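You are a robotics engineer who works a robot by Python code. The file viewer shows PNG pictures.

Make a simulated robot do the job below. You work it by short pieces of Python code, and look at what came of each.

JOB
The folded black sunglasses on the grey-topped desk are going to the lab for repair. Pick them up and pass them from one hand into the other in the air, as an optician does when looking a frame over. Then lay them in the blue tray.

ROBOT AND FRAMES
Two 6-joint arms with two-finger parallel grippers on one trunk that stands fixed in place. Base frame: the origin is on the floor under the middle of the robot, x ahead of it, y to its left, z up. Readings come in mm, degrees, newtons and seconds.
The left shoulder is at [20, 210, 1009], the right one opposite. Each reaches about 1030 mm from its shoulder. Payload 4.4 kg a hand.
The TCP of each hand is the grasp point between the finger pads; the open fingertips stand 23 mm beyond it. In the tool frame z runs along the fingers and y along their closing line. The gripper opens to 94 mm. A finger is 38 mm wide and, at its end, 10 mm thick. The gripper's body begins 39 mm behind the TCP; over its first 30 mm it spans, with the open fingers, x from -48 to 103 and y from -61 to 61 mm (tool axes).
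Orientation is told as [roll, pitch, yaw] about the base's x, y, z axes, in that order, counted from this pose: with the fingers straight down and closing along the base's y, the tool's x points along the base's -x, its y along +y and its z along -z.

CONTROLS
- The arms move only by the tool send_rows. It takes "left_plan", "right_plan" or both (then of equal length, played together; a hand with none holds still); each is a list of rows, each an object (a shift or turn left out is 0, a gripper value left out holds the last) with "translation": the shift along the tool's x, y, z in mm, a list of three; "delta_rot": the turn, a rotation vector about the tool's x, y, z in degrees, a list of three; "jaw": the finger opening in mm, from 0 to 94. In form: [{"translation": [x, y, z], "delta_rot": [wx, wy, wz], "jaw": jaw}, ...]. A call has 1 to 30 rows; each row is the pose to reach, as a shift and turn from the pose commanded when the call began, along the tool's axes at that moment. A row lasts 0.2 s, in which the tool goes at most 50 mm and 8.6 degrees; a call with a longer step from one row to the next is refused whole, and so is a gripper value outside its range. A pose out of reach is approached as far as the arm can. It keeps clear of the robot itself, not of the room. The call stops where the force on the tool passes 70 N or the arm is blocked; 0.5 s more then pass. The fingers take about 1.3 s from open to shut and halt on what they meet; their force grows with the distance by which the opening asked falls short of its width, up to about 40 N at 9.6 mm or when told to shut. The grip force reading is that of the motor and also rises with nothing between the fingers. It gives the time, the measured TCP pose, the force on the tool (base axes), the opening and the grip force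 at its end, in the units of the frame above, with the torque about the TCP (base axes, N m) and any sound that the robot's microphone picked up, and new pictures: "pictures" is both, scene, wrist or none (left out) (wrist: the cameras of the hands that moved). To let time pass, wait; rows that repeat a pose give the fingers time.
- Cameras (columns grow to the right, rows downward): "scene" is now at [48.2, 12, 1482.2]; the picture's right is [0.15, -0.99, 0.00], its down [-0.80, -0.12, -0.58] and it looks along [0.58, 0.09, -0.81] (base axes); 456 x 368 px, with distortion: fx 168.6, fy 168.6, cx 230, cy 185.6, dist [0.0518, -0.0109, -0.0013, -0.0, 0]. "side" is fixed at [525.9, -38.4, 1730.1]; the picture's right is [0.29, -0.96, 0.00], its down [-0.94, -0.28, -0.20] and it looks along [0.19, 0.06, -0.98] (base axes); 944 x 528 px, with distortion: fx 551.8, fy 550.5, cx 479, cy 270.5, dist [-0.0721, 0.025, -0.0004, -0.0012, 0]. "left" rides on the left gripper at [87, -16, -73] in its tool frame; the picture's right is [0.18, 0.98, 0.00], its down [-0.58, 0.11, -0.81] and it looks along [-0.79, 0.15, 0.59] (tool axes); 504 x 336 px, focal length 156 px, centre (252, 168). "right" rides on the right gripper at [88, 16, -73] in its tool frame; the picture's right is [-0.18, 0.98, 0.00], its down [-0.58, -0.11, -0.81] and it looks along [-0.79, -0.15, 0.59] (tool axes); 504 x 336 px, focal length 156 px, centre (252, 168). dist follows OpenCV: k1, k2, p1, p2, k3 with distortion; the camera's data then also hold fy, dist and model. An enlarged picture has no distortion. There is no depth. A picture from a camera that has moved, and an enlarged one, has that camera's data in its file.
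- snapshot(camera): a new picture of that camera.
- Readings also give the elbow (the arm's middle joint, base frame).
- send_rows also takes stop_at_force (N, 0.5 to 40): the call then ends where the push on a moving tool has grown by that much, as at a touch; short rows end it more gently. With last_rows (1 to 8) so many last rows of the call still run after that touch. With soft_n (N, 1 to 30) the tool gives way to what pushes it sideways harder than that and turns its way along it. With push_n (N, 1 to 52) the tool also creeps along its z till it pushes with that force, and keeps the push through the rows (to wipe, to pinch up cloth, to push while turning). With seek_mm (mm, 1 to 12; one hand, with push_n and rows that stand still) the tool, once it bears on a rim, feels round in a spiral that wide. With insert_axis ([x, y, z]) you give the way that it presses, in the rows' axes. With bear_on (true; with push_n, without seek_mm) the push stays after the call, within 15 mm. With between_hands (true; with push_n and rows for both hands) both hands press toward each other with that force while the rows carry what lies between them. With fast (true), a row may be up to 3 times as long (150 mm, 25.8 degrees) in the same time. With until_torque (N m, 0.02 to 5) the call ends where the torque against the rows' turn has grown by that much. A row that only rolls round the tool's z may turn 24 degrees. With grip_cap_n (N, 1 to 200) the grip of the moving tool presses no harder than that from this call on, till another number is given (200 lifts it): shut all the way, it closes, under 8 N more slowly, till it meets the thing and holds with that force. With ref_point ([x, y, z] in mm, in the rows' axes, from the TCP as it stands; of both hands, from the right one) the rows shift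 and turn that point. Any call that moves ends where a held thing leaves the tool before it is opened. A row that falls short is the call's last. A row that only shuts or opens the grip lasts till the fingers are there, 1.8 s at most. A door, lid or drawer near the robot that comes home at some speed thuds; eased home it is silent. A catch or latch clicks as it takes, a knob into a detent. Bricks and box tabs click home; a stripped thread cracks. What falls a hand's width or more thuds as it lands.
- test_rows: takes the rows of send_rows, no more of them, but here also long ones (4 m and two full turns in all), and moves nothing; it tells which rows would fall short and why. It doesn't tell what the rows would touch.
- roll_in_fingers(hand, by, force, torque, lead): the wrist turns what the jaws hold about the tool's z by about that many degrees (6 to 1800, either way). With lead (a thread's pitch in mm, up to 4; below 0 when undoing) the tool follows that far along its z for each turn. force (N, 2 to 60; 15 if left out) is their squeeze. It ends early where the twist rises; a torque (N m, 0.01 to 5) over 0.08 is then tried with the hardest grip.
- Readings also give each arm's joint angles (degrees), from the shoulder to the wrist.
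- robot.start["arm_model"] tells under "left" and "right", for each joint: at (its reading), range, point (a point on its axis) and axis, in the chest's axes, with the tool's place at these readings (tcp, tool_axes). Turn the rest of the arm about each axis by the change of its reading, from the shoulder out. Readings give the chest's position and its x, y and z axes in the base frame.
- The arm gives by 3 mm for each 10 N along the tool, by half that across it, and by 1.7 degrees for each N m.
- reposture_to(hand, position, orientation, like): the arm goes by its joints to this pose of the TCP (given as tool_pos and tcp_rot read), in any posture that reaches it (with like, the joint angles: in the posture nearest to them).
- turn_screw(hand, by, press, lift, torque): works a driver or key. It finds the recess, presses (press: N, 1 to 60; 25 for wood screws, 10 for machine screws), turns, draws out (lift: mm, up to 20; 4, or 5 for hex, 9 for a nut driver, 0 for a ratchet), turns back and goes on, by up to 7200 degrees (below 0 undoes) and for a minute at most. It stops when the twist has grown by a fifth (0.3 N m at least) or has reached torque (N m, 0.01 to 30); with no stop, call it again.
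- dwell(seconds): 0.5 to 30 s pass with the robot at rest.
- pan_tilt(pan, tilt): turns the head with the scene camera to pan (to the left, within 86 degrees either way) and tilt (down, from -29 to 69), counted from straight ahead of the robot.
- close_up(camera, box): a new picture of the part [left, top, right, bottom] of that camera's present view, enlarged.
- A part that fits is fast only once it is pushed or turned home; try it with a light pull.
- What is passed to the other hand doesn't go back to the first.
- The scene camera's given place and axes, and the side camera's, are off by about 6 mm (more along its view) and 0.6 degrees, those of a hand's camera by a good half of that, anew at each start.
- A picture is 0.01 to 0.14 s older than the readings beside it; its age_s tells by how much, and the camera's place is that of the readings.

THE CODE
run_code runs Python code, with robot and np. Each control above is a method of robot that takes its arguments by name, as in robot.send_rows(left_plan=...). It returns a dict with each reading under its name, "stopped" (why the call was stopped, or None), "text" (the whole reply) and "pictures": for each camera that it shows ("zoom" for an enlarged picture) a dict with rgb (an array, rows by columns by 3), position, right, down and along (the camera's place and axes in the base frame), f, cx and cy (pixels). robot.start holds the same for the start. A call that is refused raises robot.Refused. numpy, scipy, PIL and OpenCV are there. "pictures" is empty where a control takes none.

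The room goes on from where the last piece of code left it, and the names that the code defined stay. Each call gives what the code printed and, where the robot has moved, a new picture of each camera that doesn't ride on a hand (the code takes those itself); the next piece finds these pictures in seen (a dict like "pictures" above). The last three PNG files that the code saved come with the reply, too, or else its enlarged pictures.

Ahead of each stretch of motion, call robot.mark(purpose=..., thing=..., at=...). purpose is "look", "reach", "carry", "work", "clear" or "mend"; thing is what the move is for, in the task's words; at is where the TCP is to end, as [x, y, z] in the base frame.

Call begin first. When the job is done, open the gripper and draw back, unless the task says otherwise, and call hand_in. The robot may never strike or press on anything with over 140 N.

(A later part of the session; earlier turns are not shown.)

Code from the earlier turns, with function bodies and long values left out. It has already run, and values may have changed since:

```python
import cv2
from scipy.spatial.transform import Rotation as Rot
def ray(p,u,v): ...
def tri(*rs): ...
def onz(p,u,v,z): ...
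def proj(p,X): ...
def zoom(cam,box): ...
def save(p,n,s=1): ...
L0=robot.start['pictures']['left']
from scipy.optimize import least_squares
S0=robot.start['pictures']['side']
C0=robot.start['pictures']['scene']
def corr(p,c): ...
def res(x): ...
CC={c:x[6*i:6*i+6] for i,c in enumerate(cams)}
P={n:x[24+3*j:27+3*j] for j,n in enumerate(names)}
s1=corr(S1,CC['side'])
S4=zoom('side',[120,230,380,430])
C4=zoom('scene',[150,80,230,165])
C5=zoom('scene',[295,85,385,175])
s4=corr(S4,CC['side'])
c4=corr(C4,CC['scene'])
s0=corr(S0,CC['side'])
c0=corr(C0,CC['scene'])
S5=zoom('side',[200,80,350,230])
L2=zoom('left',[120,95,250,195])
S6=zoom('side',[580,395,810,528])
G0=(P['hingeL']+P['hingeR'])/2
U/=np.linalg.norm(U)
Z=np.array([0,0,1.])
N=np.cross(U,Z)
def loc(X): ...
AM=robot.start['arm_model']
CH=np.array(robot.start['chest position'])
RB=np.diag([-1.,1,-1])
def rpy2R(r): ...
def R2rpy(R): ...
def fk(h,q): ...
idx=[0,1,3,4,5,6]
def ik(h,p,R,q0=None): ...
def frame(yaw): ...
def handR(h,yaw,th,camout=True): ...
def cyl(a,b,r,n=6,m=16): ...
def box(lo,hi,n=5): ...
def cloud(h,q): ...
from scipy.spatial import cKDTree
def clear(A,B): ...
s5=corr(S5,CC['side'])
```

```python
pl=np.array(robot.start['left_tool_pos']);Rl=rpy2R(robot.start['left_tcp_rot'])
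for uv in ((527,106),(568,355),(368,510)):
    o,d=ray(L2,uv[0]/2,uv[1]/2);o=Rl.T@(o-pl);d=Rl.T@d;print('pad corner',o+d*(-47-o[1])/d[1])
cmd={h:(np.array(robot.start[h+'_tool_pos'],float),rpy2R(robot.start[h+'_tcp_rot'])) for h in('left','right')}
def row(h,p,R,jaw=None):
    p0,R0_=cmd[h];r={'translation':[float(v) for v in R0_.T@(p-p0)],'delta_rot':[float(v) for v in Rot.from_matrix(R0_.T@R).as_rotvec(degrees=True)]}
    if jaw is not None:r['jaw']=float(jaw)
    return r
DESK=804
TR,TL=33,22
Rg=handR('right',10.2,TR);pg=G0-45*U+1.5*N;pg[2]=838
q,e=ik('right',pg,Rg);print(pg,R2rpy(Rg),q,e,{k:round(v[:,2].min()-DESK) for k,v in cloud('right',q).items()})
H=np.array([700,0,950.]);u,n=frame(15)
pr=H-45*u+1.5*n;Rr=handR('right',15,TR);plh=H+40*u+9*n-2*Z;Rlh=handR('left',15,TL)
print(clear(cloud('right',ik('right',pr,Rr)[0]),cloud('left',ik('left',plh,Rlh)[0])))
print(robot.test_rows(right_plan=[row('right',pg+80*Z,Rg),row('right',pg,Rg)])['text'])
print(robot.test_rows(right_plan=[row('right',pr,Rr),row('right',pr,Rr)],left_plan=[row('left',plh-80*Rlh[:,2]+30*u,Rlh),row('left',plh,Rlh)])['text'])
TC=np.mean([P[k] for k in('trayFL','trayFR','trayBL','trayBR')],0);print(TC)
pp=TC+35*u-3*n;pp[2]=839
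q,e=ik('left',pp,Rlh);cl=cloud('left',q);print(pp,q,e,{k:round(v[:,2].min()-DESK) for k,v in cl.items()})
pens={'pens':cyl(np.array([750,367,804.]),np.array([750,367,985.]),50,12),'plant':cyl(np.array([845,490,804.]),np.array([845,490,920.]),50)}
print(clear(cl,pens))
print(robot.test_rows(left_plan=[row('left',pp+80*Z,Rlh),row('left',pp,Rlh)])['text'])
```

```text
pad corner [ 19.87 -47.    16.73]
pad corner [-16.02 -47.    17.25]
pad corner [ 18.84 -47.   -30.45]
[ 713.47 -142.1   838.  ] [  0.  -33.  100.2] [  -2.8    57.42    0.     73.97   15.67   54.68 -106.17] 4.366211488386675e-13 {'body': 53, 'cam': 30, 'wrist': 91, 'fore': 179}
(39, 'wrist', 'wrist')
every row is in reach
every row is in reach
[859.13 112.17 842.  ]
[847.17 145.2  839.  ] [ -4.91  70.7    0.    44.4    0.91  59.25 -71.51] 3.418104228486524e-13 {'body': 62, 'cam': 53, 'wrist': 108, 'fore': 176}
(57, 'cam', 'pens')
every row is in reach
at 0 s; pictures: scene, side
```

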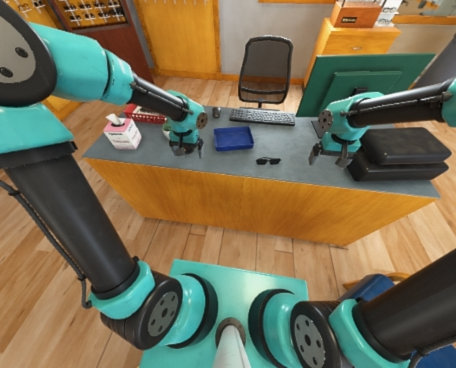

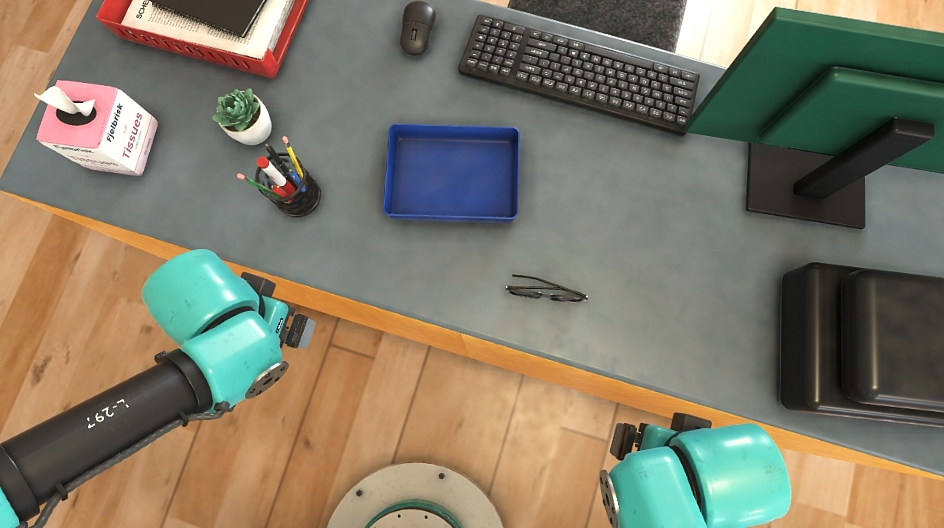

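```python
def ease(t,a=.3):
    v=1/(1-a)
    return v*t*t/(2*a) if t<a else (1-v*(1-t)**2/(2*a) if t>1-a else v*(t-a/2))
JAW={'left':94.,'right':94.}
def path(h,p1,R1_,n,via=(),jaw=None,rs=(0,1)):
    p0,Ra=cmd[h];c=[p0]+[np.array(v,float) for v in via]+[np.array(p1,float)]
    def bez(s):
        q=list(c)
        while len(q)>1:q=[a*(1-s)+b*s for a,b in zip(q,q[1:])]
        return q[0]
    ss=np.linspace(0,1,200);B=np.array([bez(s) for s in ss]);L=np.r_[0,np.cumsum(np.linalg.norm(np.diff(B,axis=0),axis=1))]+ss*1e-6
    rv=Rot.from_matrix(Ra.T@R1_).as_rotvec();out=[]
    for i in range(1,n+1):
        e=ease(i/n);s=np.interp(e*L[-1],L,ss);er=np.clip((e-rs[0])/(rs[1]-rs[0]),0,1)
        out.append((bez(s),Ra@Rot.from_rotvec(rv*er).as_matrix(),None if jaw is None else JAW[h]+(jaw-JAW[h])*min(1,i/(n*.5))))
    return out
def go(pictures='none',kw={},**pl):
    a={h+'_plan':[row(h,*w) for w in v] for h,v in pl.items()}
    r=robot.send_rows(pictures=pictures,**a,**kw)
    for h,v in pl.items():
        if r['stopped'] is None: cmd[h]=(v[-1][0],v[-1][1])
        else: cmd[h]=(np.array(r[h+'_tool_pos'],float),rpy2R(r[h+'_tcp_rot']))
        if v[-1][2] is not None:JAW[h]=v[-1][2]
    print(r['text']);return r
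pre=pg-65*Rg[:,2]
pa=path('right',pre,Rg,19,via=[pre-90*Rg[:,2]],jaw=56)
q=None
for w in pa[::3]:
    q,e=ik('right',w[0],w[1],q);print(w[0].round(),q.round(),round(min(v[:,2].min() for v in cloud('right',q).values())))
t=robot.test_rows(right_plan=[row('right',*w) for w in pa])['text'];print(t)
if t.startswith('every row'):
    robot.mark(purpose='reach',thing='folded black sunglasses',at=[float(v) for v in pg])
    r=go(right=pa,pictures='wrist');print(pre)
    W=r['pictures']['right'];save(W,'a.png',2)
    c=proj(W,G0-15*Z);R3=zoom('right',[c[0]-90,c[1]-65,c[0]+90,c[1]+55]);save(R3,'b.png',2)
```

```text
[ 512. -273. 1055.] [ -9.  16.   0. 117. -25.  52.  25.] 1093
[ 538. -267. 1044.] [ -8.  19.   0. 114. -23.  49.  13.] 1078
[ 593. -253. 1019.] [ -6.  26.   0. 106. -14.  45. -15.] 1046
[ 649. -235.  987.] [ -4.  34.   0.  95.  -2.  47. -48.] 1008
[ 697. -211.  948.] [ -2.  44.   0.  82.   8.  54. -78.] 958
[ 719. -186.  907.] [ -2.  51.   0.  73.  13.  59. -99.] 907
[ 720. -177.  893.] [  -2.   53.    0.   72.   14.   61. -105.] 889
every row is in reach
time_s: 4.2
left_tool_pos: [522.5, 252.8, 1019.0]
left_tcp_rot: [0.1, 0.1, 0.0]
left_force: [0.2, -0.3, -0.4]
left_torque: [0.01, 0.02, 0.01]
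left_opening: 94.1
left_finger_force: 0.1
left_joint angles: [-9.8, 20.5, 0.0, 118.6, -27.2, 47.7, 29.5]
left_elbow: [219.2, 323.5, 1417.9]
right_tool_pos: [720.9, -176.7, 891.5]
right_tcp_rot: [0.3, -33.1, 100.1]
right_force: [1.2, 0.2, -0.7]
right_torque: [-0.03, 0.02, 0.0]
right_opening: 57.5
right_finger_force: 0.0
right_joint angles: [-1.7, 53.6, 0.0, 71.5, 14.5, 61.3, -105.1]
right_elbow: [420.2, -284.7, 1244.7]
right joints allow a turn about the tool's z of: [270.0, -60.0]
chest position: [-0.4, 0.2, 1008.4]
chest axes: [[1.0, 0.0, 0.0], [0.0, 1.0, 0.0], [0.0, 0.0, 1.0]]
head pan, tilt: [8.7, 54.4]
[ 719.74 -176.94  892.51]
at 4 s; pictures: scene, side, a.png, b.png
```

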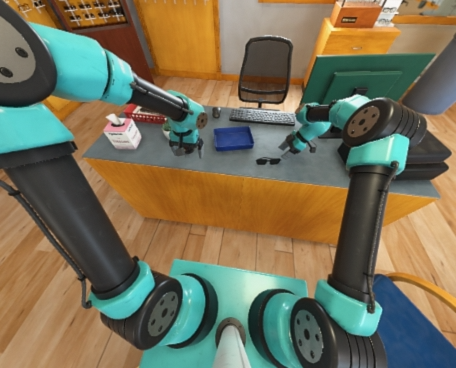

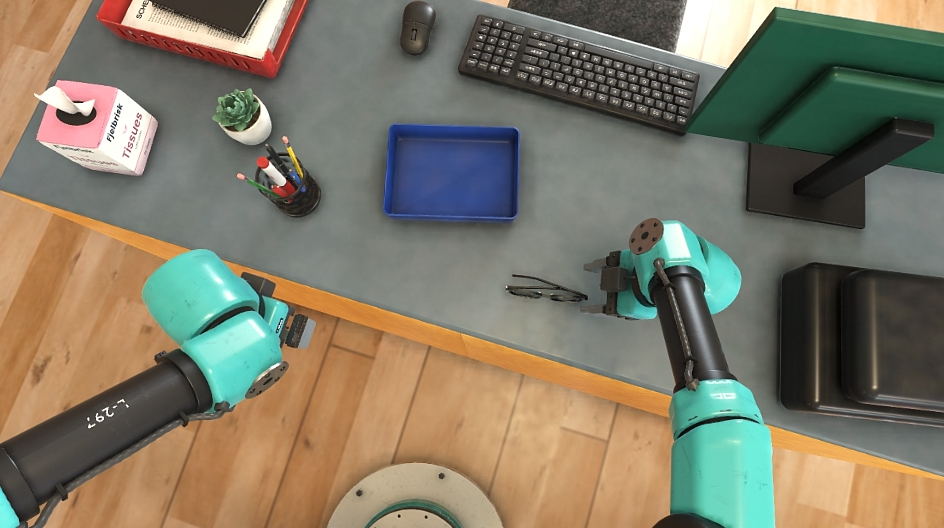

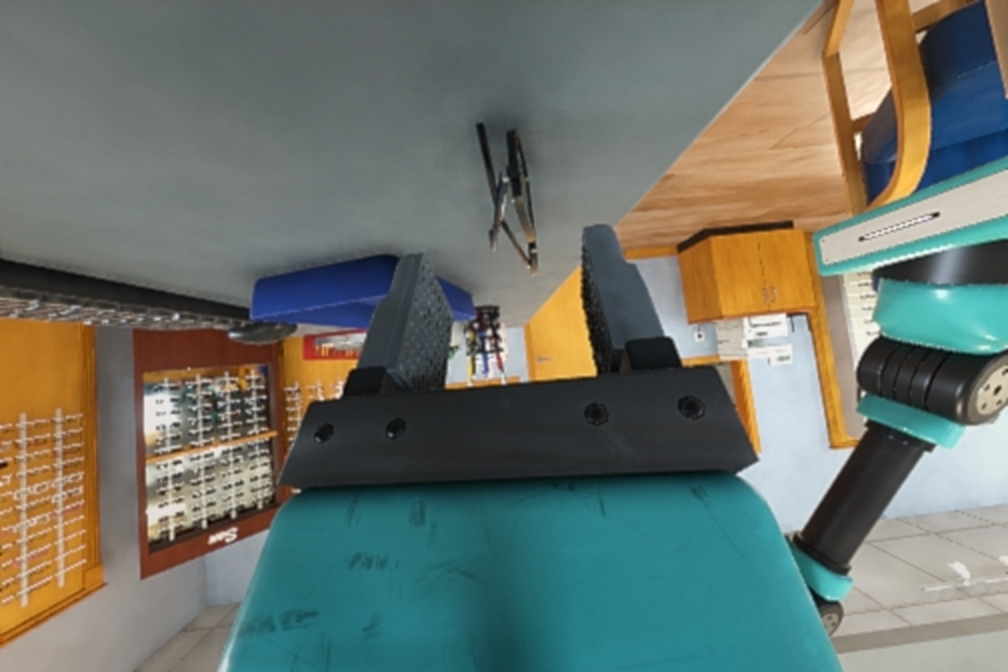

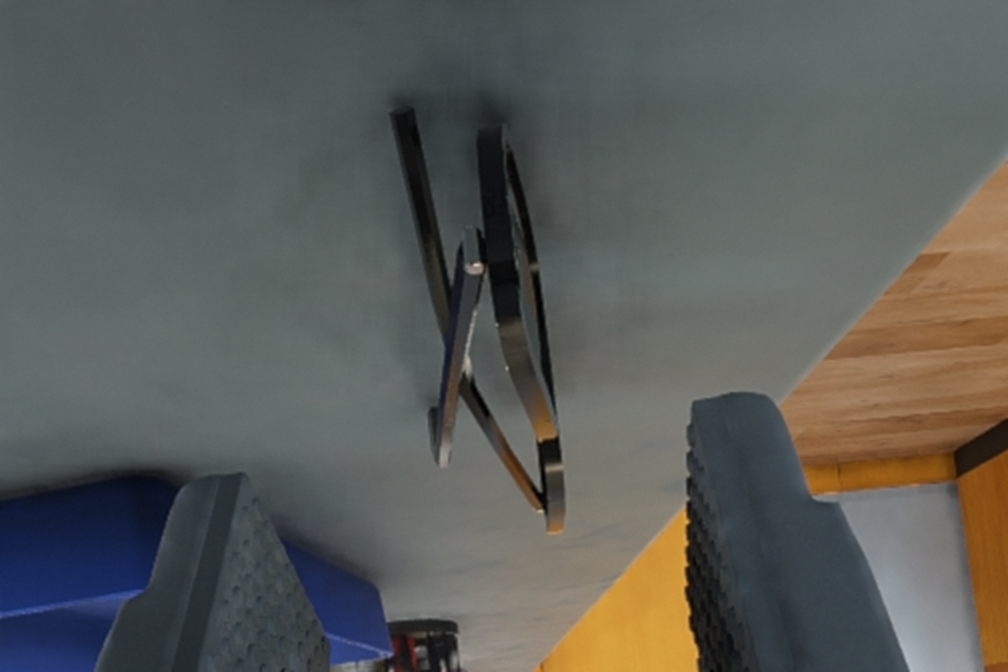

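```python
rA=r
for k,uv in dict(hingeR=(475,267),hingeL=(540,511),bend=(443,464)).items():
    o,d=ray(R3,uv[0]/2,uv[1]/2);X=P[k];e=o+d*((X-o)@d)-X;print(k,proj(R3,X)*2,uv,'off u,n,z',np.array([e@U,e@N,e[2]]))
X,e=tri(ray(R3,201,54),ray(s1,670,284));print('inner tip',loc(X),e)
def pose(r,h):return np.array(r[h+'_tool_pos'],float),rpy2R(r[h+'_tcp_rot'])
def draw(p,lines,s=1,pts=()):
    im=cv2.resize(p['rgb'],None,fx=s,fy=s,interpolation=cv2.INTER_CUBIC).copy()
    for L in lines:
        a=np.array([(proj(p,X))*s for X in L]);cv2.polylines(im,[np.int32(a*16)],False,(255,0,0),1,cv2.LINE_AA,4)
    for X in pts: cv2.circle(im,tuple(int(v) for v in proj(p,X)*s),4,(0,255,0),1)
    return im
def pads(p,R,w): return [[p+R@np.array([x,s*w/2,z]) for x,z in((19,-25),(19,23),(-19,23),(-19,-25))] for s in(1,-1)]
S7=zoom('side',[495,240,645,330]);C6=zoom('scene',[250,130,305,175]);L3=zoom('left',[0,90,120,170])
pd=pads(*pose(r,'right'),r['right_opening'])
save(draw(corr(S7,CC['side']),pd),'a.png');save(draw(corr(C6,CC['scene']),pd,2),'b.png');save(draw(corr(L3,CC['left']),pd,2),'c.png')
```

```text
hingeR [468.85 274.48] (475, 267) off u,n,z [-0.35 -1.07 -0.77]
hingeL [537.61 511.04] (540, 511) off u,n,z [ 0.05 -0.71  0.05]
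bend [438.11 463.57] (443, 464) off u,n,z [ 0.24 -1.17  0.19]
inner tip [-60.95   8.48 802.73] [0.2, 0.2]
at 4 s; pictures: a.png, b.png, c.png
```

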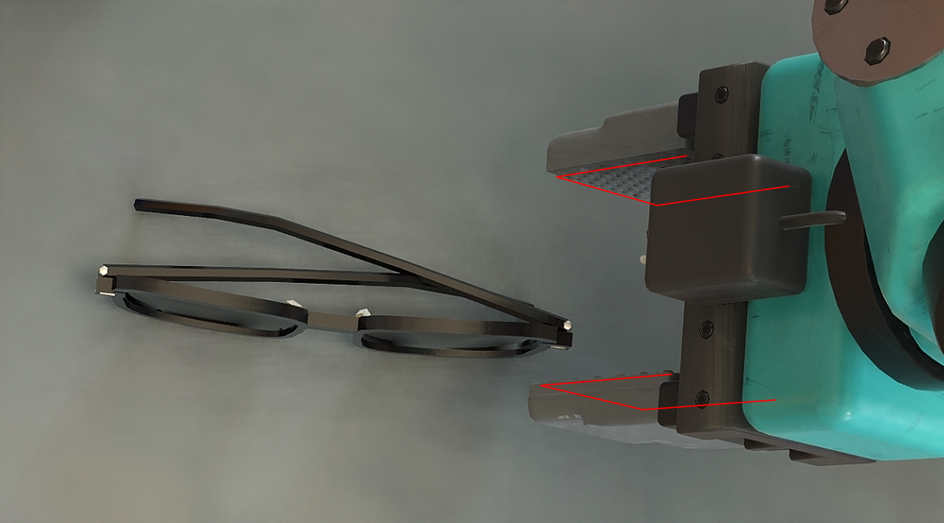

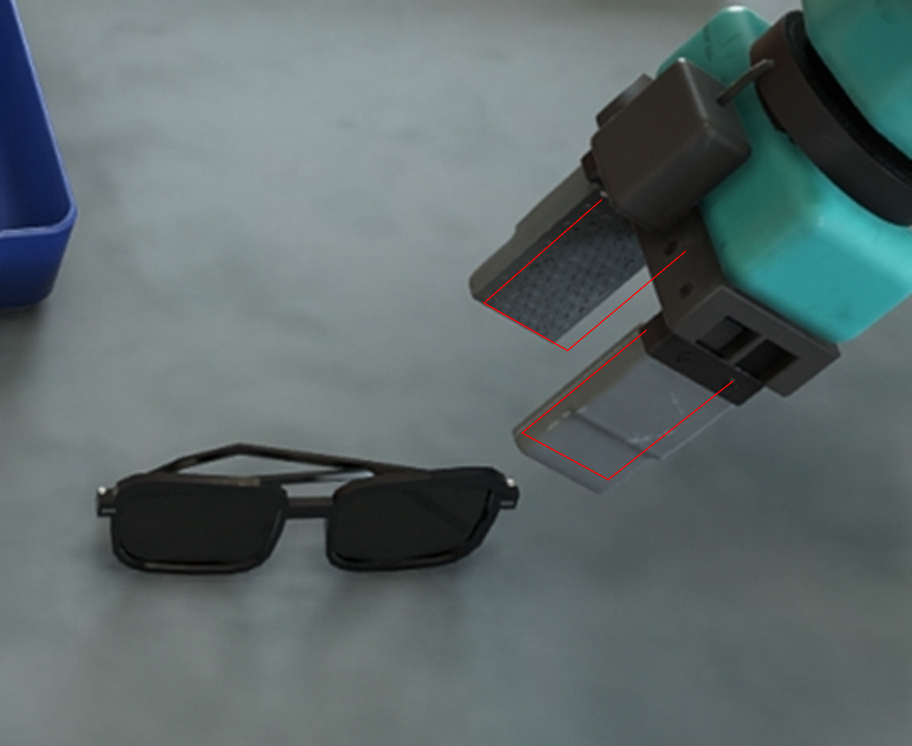

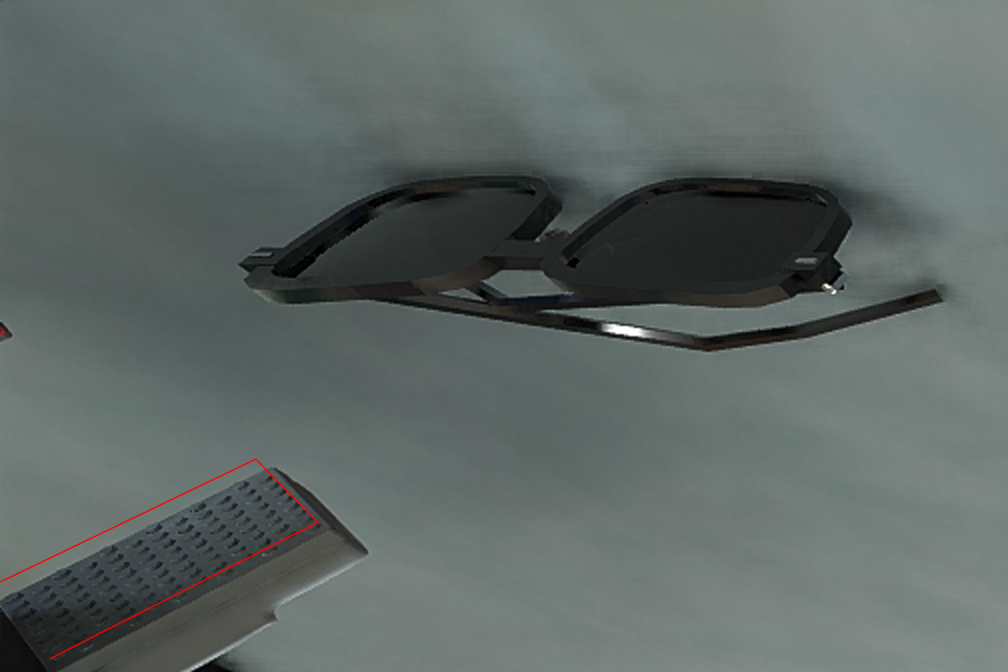

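```python
offR=pose(rA,'right')[0]-cmd['right'][0]
pg=G0-45.5*U+0.8*N;pg[2]=836
robot.mark(purpose='reach',thing='folded black sunglasses',at=[float(v) for v in pg])
r=go(right=path('right',pg-offR,Rg,7,jaw=44),pictures='wrist');print(pg)
C6=zoom('scene',[250,130,305,175]);L3=zoom('left',[0,90,120,170]);R4=zoom('right',[170,70,350,190])
save(C6,'a.png',2);save(L3,'b.png',2);save(R4,'c.png',2)
```

```text
time_s: 6.0
left_tool_pos: [522.5, 252.9, 1019.0]
left_tcp_rot: [0.1, 0.1, 0.0]
left_force: [0.0, 0.5, 0.0]
left_torque: [0.01, -0.01, 0.05]
left_opening: 94.1
left_finger_force: 0.1
left_joint angles: [-9.8, 20.5, 0.0, 118.6, -27.2, 47.7, 29.5]
left_elbow: [219.2, 323.5, 1417.9]
right_tool_pos: [714.1, -142.7, 836.0]
right_tcp_rot: [0.3, -33.1, 100.1]
right_force: [-0.1, 0.2, 0.5]
right_torque: [0.01, -0.01, -0.06]
right_opening: 45.7
right_finger_force: 0.1
right_joint angles: [-2.7, 57.7, 0.0, 73.8, 15.7, 54.9, -106.2]
right_elbow: [437.9, -262.8, 1218.8]
right joints allow a turn about the tool's z of: [270.0, -60.0]
chest position: [-0.4, 0.2, 1008.4]
chest axes: [[1.0, 0.0, 0.0], [0.0, 1.0, 0.0], [0.0, 0.0, 1.0]]
head pan, tilt: [8.7, 54.4]
[ 712.87 -142.72  836.  ]
at 6 s; pictures: scene, side, a.png, b.png, c.png
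```

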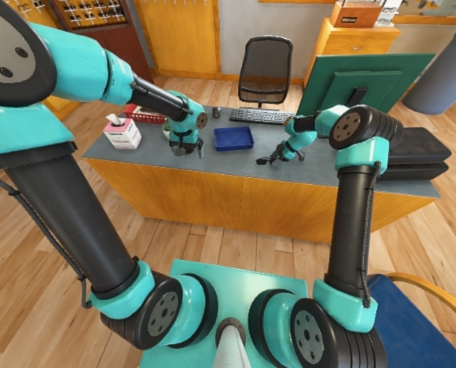

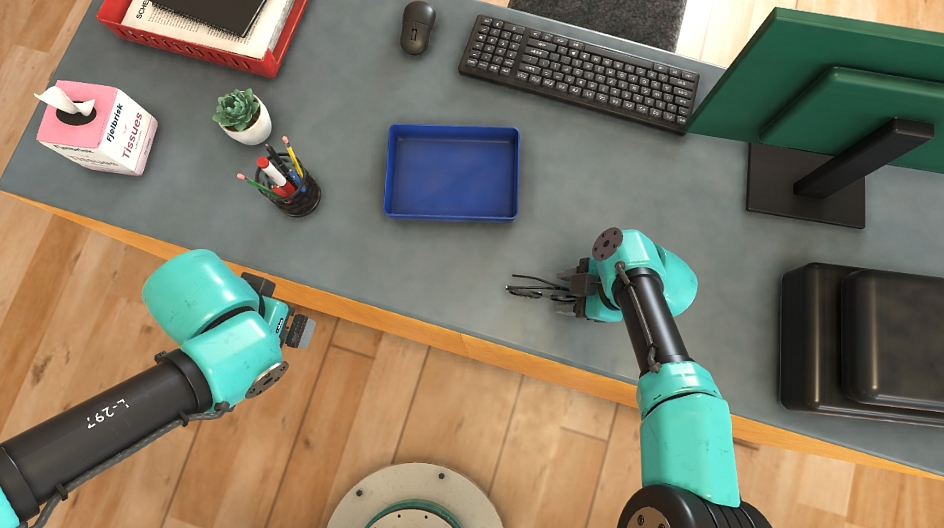

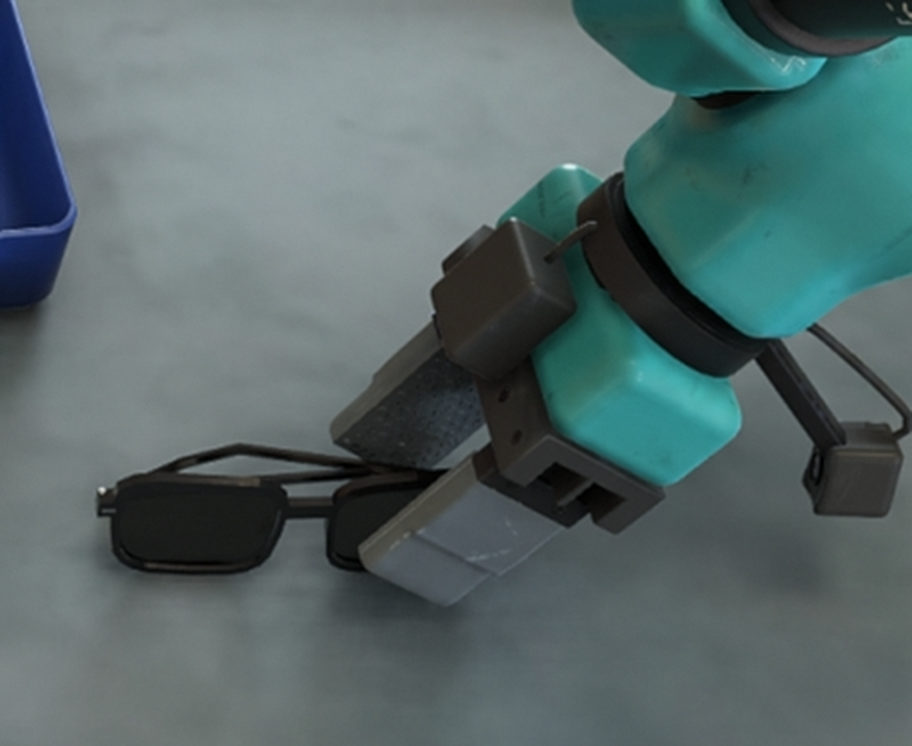

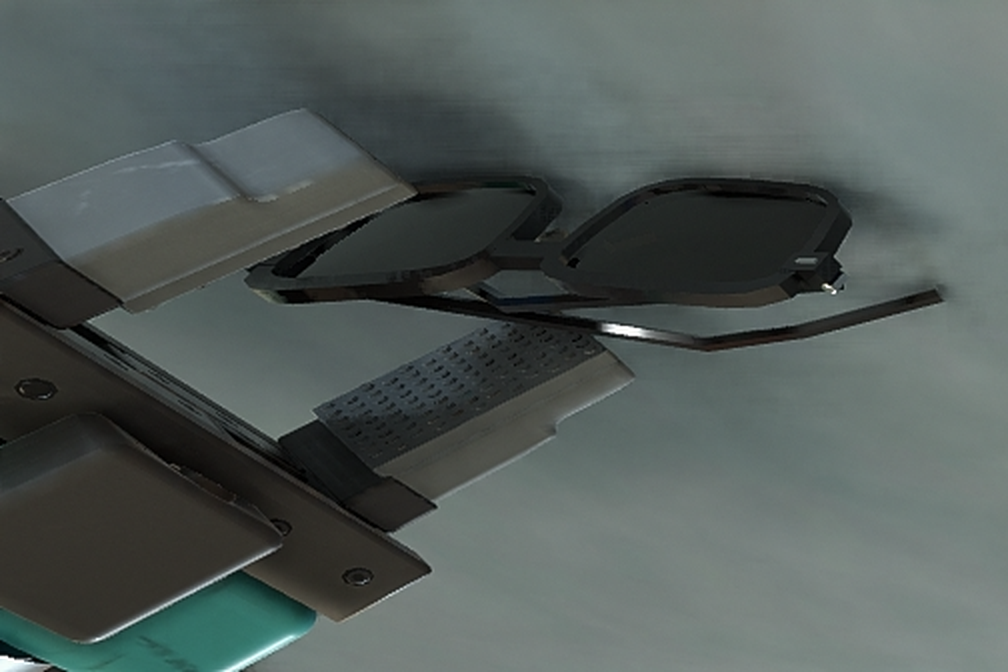

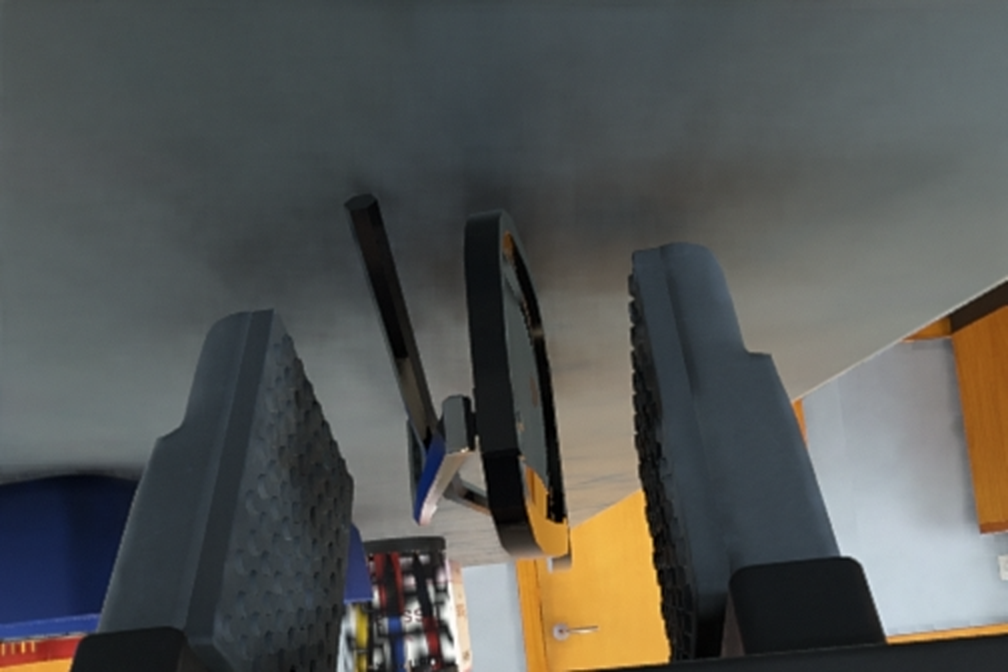

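```python
r=go(right=[(*cmd['right'],0)],pictures='wrist',kw=dict(grip_cap_n=8));rG=r
S8=zoom('side',[490,250,610,330]);L3=zoom('left',[0,90,120,170]);R5=zoom('right',[170,70,350,190])
save(S8,'a.png');save(L3,'b.png',2);save(R5,'c.png',2)
```

```text
time_s: 7.9
left_tool_pos: [522.5, 252.8, 1019.0]
left_tcp_rot: [0.1, 0.1, 0.0]
left_force: [-0.1, -0.8, -0.3]
left_mean force: [-0.21, 0.11, 0.13]
left_torque: [-0.03, -0.01, -0.01]
left_opening: 94.1
left_finger_force: 0.1
left_joint angles: [-9.8, 20.5, 0.0, 118.6, -27.1, 47.7, 29.5]
left_elbow: [219.2, 323.5, 1417.9]
right_tool_pos: [714.2, -142.7, 836.1]
right_tcp_rot: [0.3, -33.1, 100.1]
right_force: [-0.1, 0.6, 0.9]
right_mean force: [0.07, 0.22, 0.22]
right_torque: [-0.02, -0.01, -0.04]
right_opening: 23.3
right_finger_force: 6.4
right_joint angles: [-2.7, 57.7, 0.0, 73.8, 15.7, 54.9, -106.2]
right_elbow: [437.9, -262.8, 1218.8]
right joints allow a turn about the tool's z of: [270.0, -60.0]
chest position: [-0.4, 0.2, 1008.4]
chest axes: [[1.0, 0.0, 0.0], [0.0, 1.0, 0.0], [0.0, 0.0, 1.0]]
head pan, tilt: [8.7, 54.4]
at 8 s; pictures: scene, side, a.png, b.png, c.png
```

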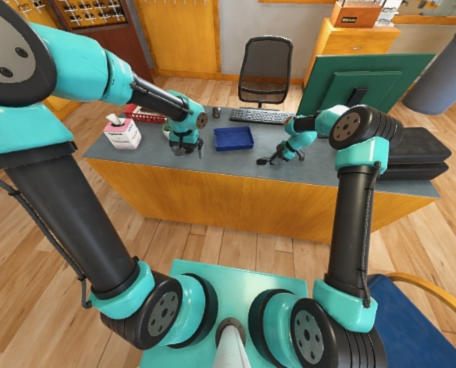

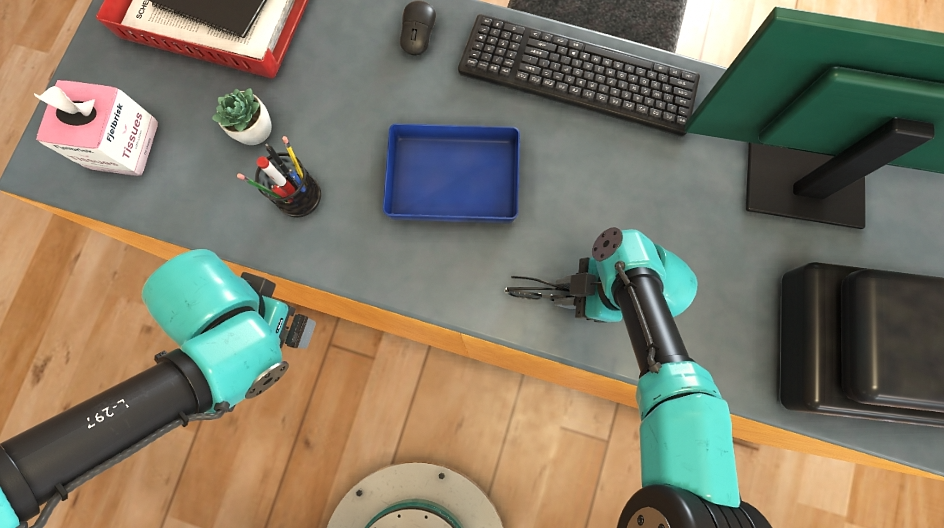

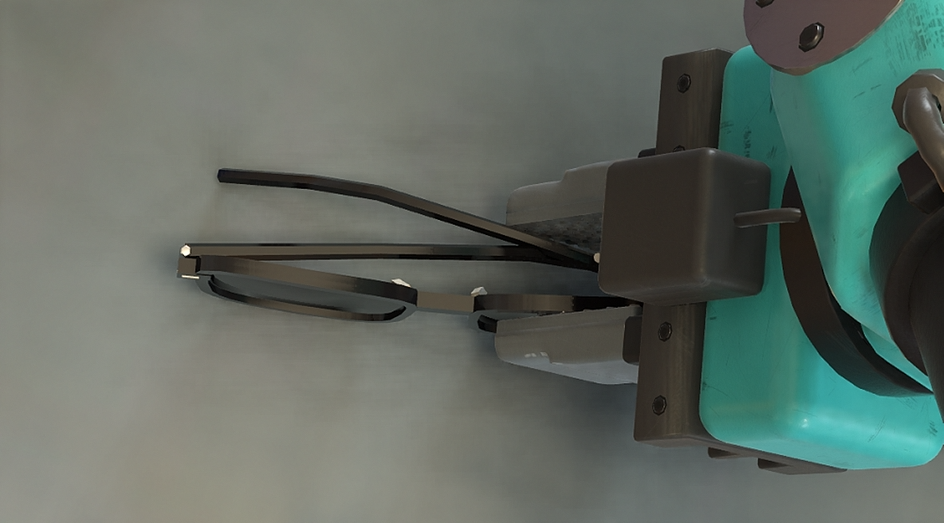

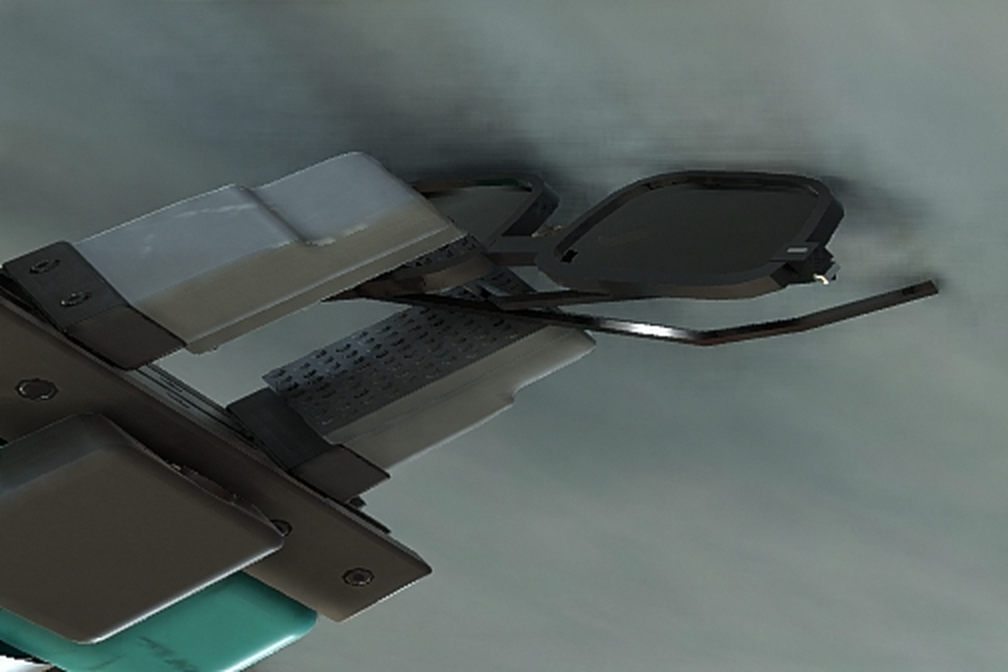

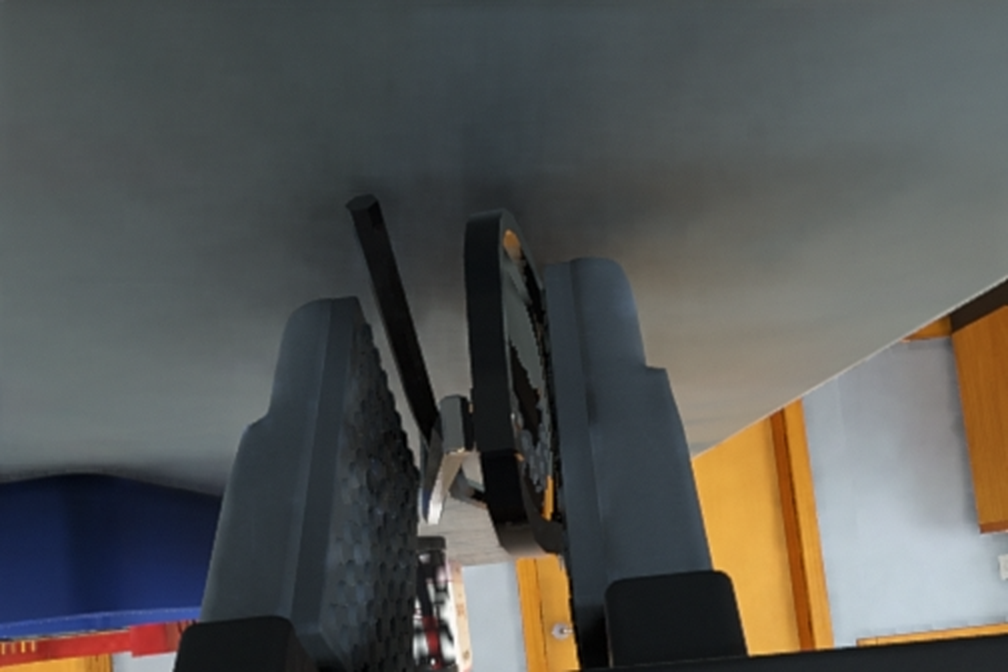

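```python
p1=cmd['right'][0]+30*Z
robot.mark(purpose='carry',thing='folded black sunglasses',at=[float(v) for v in p1])
r=go(right=path('right',p1,Rg,5),pictures='wrist')
C7=zoom('scene',[250,130,305,175]);L4=zoom('left',[0,90,120,170]);R6=zoom('right',[170,70,350,190])
save(C7,'a.png',2);save(L4,'b.png',2);save(R6,'c.png',2)
```

```text
time_s: 9.2
left_tool_pos: [522.5, 252.8, 1019.0]
left_tcp_rot: [0.1, 0.1, 0.0]
left_force: [0.2, -0.2, 0.2]
left_torque: [0.01, 0.01, -0.01]
left_opening: 94.1
left_finger_force: 0.1
left_joint angles: [-9.8, 20.5, 0.0, 118.6, -27.1, 47.7, 29.5]
left_elbow: [219.2, 323.5, 1417.9]
right_tool_pos: [714.9, -143.0, 867.3]
right_tcp_rot: [0.2, -33.0, 100.1]
right_force: [-0.9, -0.4, -0.7]
right_torque: [0.0, 0.0, 0.0]
right_opening: 24.2
right_finger_force: 0.0
right_joint angles: [-3.6, 55.4, 0.0, 73.7, 15.4, 57.0, -104.6]
right_elbow: [424.5, -266.4, 1236.2]
right joints allow a turn about the tool's z of: [270.0, -60.0]
chest position: [-0.4, 0.2, 1008.4]
chest axes: [[1.0, 0.0, 0.0], [0.0, 1.0, 0.0], [0.0, 0.0, 1.0]]
head pan, tilt: [8.7, 54.4]
at 10 s; pictures: scene, side, a.png, b.png, c.png
```

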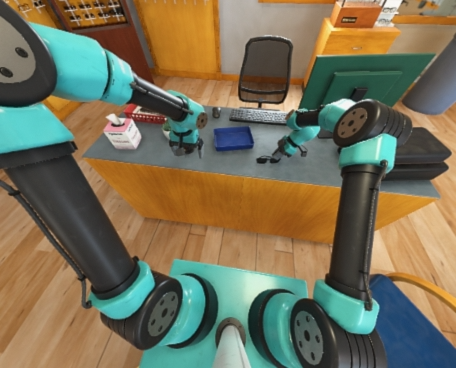

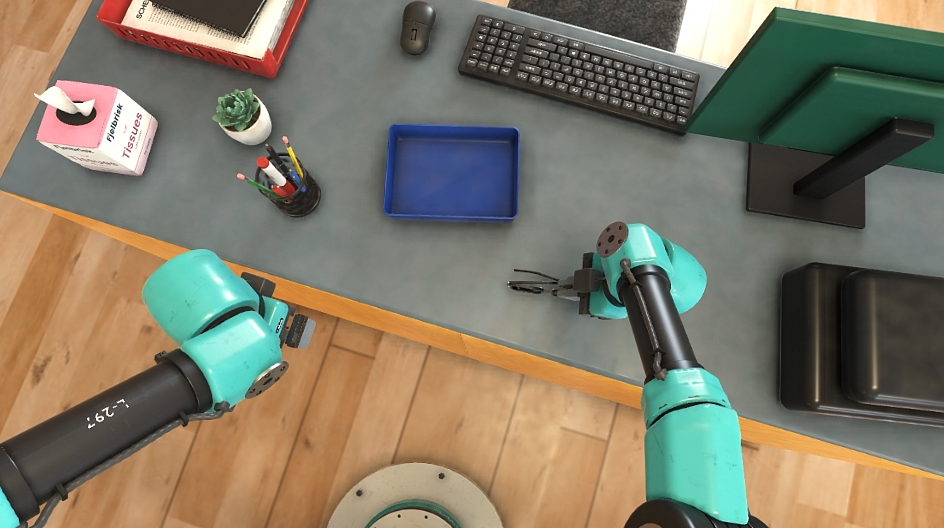

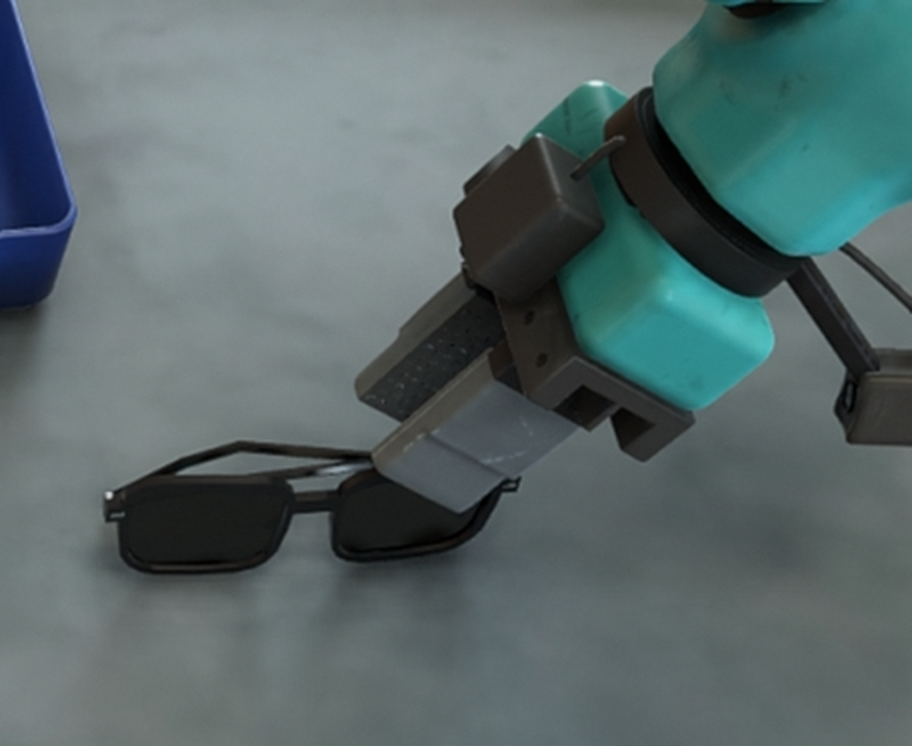

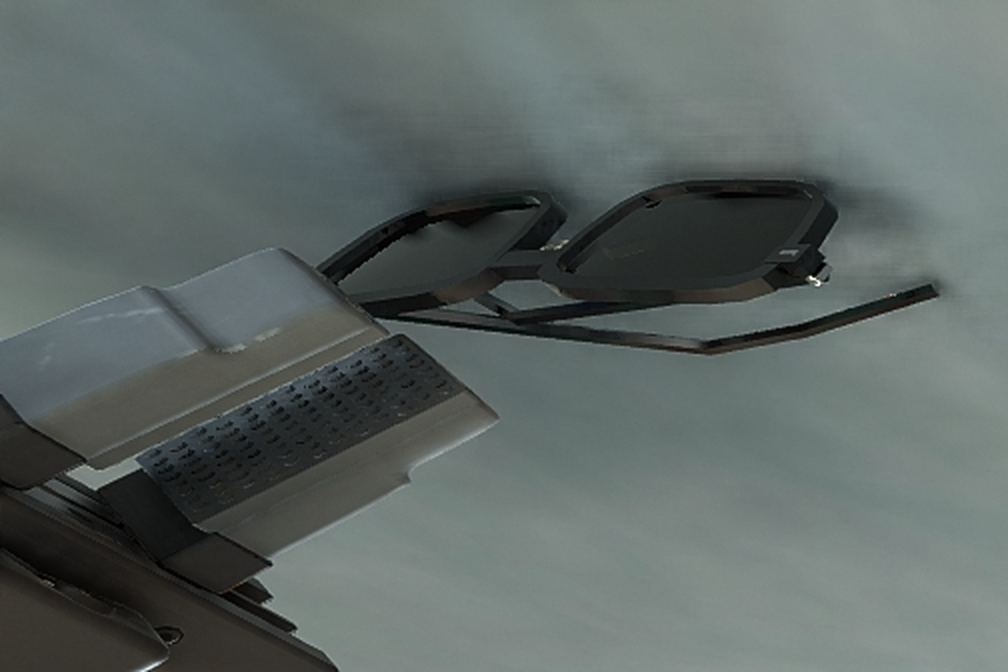

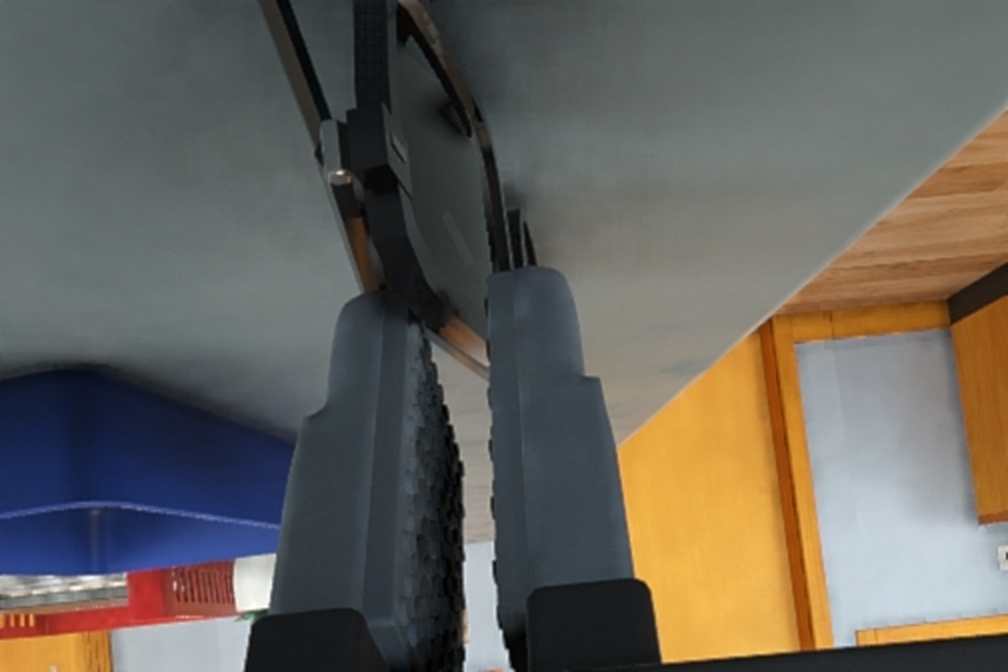

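```python
save(r['pictures']['right'],'a.png',2)
d=robot.dwell(seconds=0.5);print(d['text'])
S9=zoom('side',[490,250,610,330]);R7=zoom('right',[150,30,360,170]);save(S9,'b.png');save(R7,'c.png',2)
```

```text
time_s: 11.0
left_tool_pos: [522.5, 252.8, 1019.0]
left_tcp_rot: [0.1, 0.1, 0.0]
left_force: [0.0, 0.3, -0.3]
left_mean force: [0.67, 0.12, 0.24]
left_torque: [0.03, -0.01, 0.0]
left_opening: 94.1
left_finger_force: 0.0
left_joint angles: [-9.8, 20.5, 0.0, 118.6, -27.2, 47.7, 29.5]
left_elbow: [219.2, 323.5, 1417.9]
right_tool_pos: [714.9, -143.0, 867.1]
right_tcp_rot: [0.2, -33.0, 100.1]
right_force: [0.5, -0.2, -0.7]
right_mean force: [0.34, -0.17, -0.25]
right_torque: [0.03, -0.01, -0.01]
right_opening: 6.2
right_finger_force: 9.1
right_joint angles: [-3.6, 55.4, 0.0, 73.7, 15.3, 56.9, -104.6]
right_elbow: [424.5, -266.4, 1236.2]
chest position: [-0.4, 0.2, 1008.4]
chest axes: [[1.0, 0.0, 0.0], [0.0, 1.0, 0.0], [0.0, 0.0, 1.0]]
head pan, tilt: [8.7, 54.4]
at 11 s; pictures: scene, side, a.png, b.png, c.png
```

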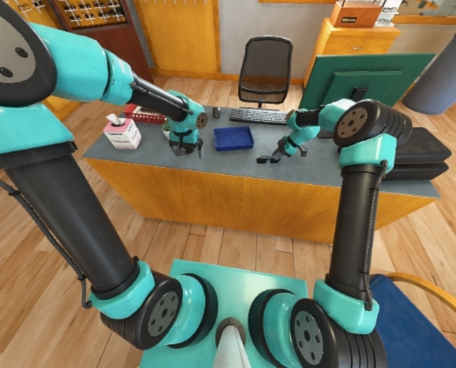

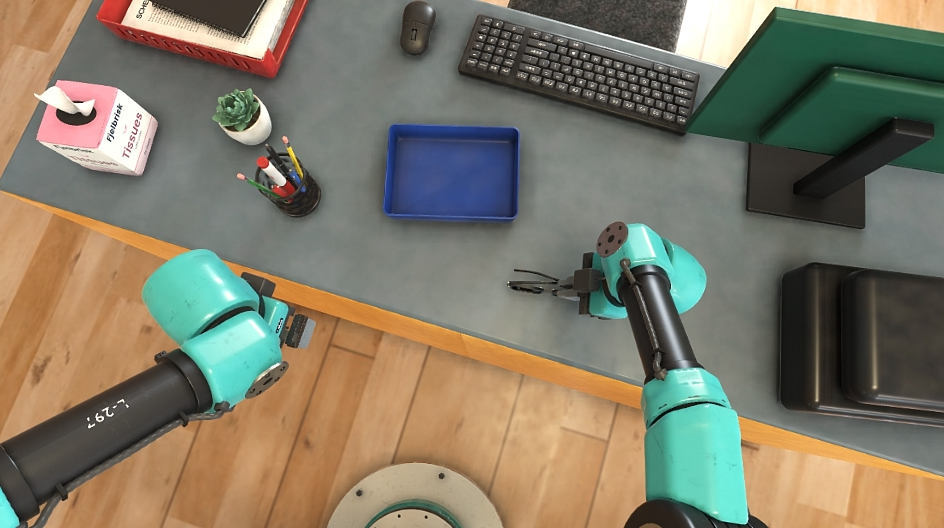

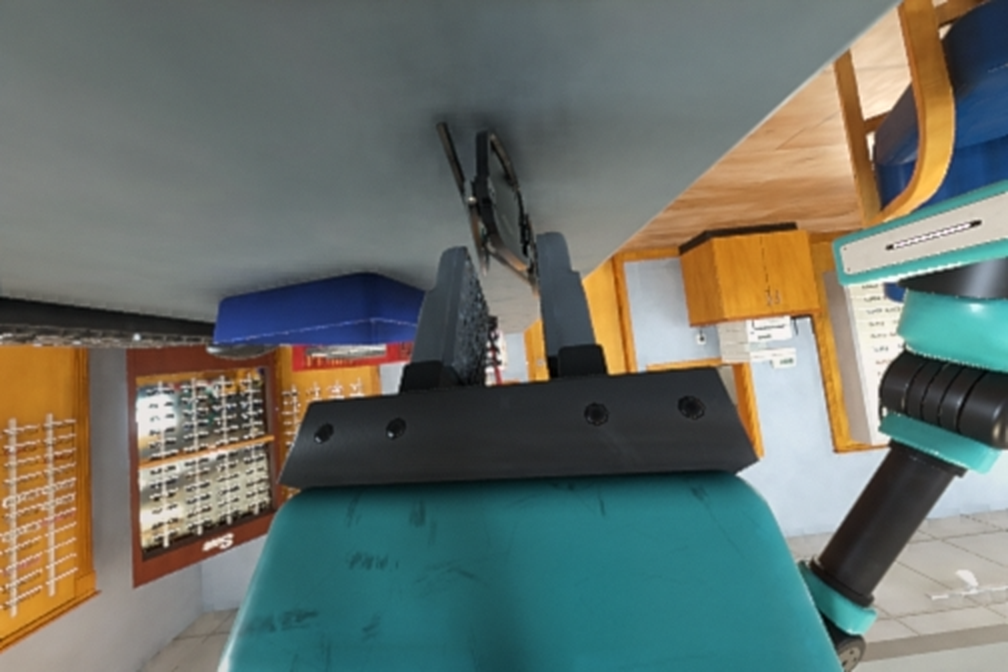

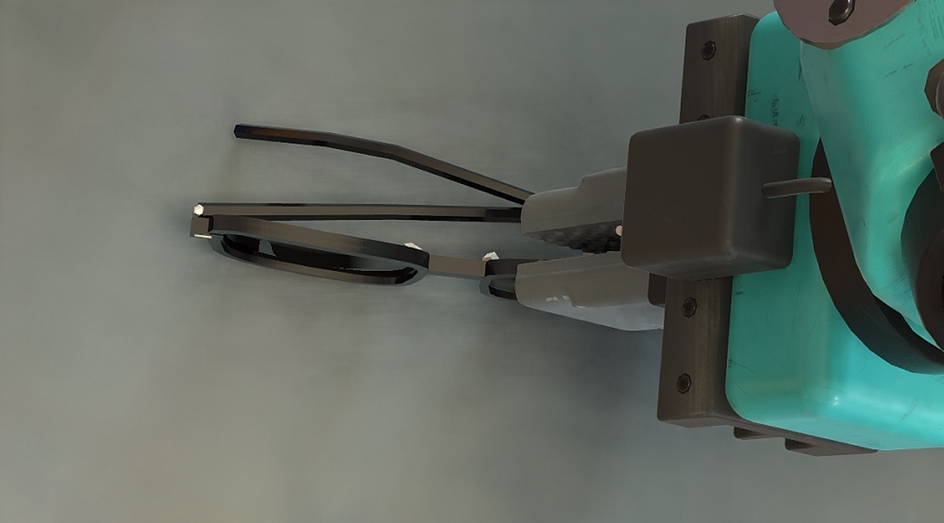

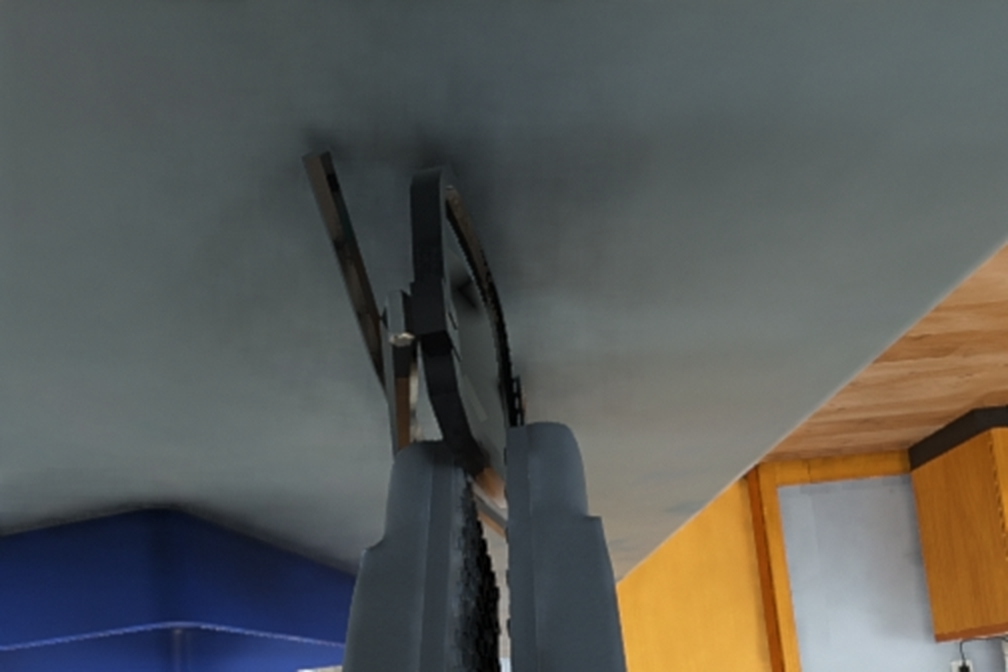

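```python
W=r['pictures']['right'];print(W['age_s'])
for k in('hingeR','hingeL','bend'):print(k,proj(W,P[k])*2,proj(R6,P[k])*2,proj(R7,P[k])*2)
save(W['rgb'][45:165,170:350],'a.png',6)
s9=corr(S9,CC['side']);print('hingeL',loc(onz(s9,199,210,834.6)),'tip',loc(onz(s9,239,131,804)),'was',loc(P['tip']),'bridge',loc(onz(s9,456,271,834)),'was',loc(onz(s1,445,302,834)))
def onu(p,a,b,u):
    o,d=ray(p,a,b);return o+d*(u-(o-G0)@U)/(d@U)
print('hingeR before',loc(onu(R4,460/2,455/2,-66.3)),'gripped',loc(onu(R5,458/2,456/2,-66.3)),'9.2s',loc(onu(W,236,100,-67)),'R6',loc(onu(R6,340/2,177/2,-67)),'now',loc(onu(R7,402/2,340/2,-67)))
print('tip before',loc(onu(R4,361/2,200/2,-61)),'9.2s',loc(onu(W,221,62,-62)),'now',loc(onu(R7,316/2,154/2,-62)))
C8=zoom('scene',[250,130,305,175]);L5=zoom('left',[0,90,120,170]);save(C8,'b.png',2);save(L5,'c.png',2)
```

```text
0.031
hingeR [494.3  206.96] [432.18 189.02] [466.47 353.92]
hingeL [527.96 290.26] [526.36 421.27] [547.21 553.32]
bend [485.59 275.76] [407.73 380.88] [445.54 518.64]
hingeL [ 64.31   7.98 834.6 ] tip [ 55.14  36.11 804.  ] was [ 57.52  26.48 804.05] bridge [ -1.85  -0.01 834.  ] was [  0.19  -8.22 834.  ]
hingeR before [-66.3   -1.91 832.68] gripped [-66.3   -1.66 832.79] 9.2s [-67.     6.54 831.68] R6 [-67.     9.94 831.91] now [-67.     7.99 831.79]
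tip before [-61.     7.11 800.85] 9.2s [-62.    15.13 801.39] now [-62.    18.68 800.48]
at 11 s; pictures: a.png, b.png, c.png
```

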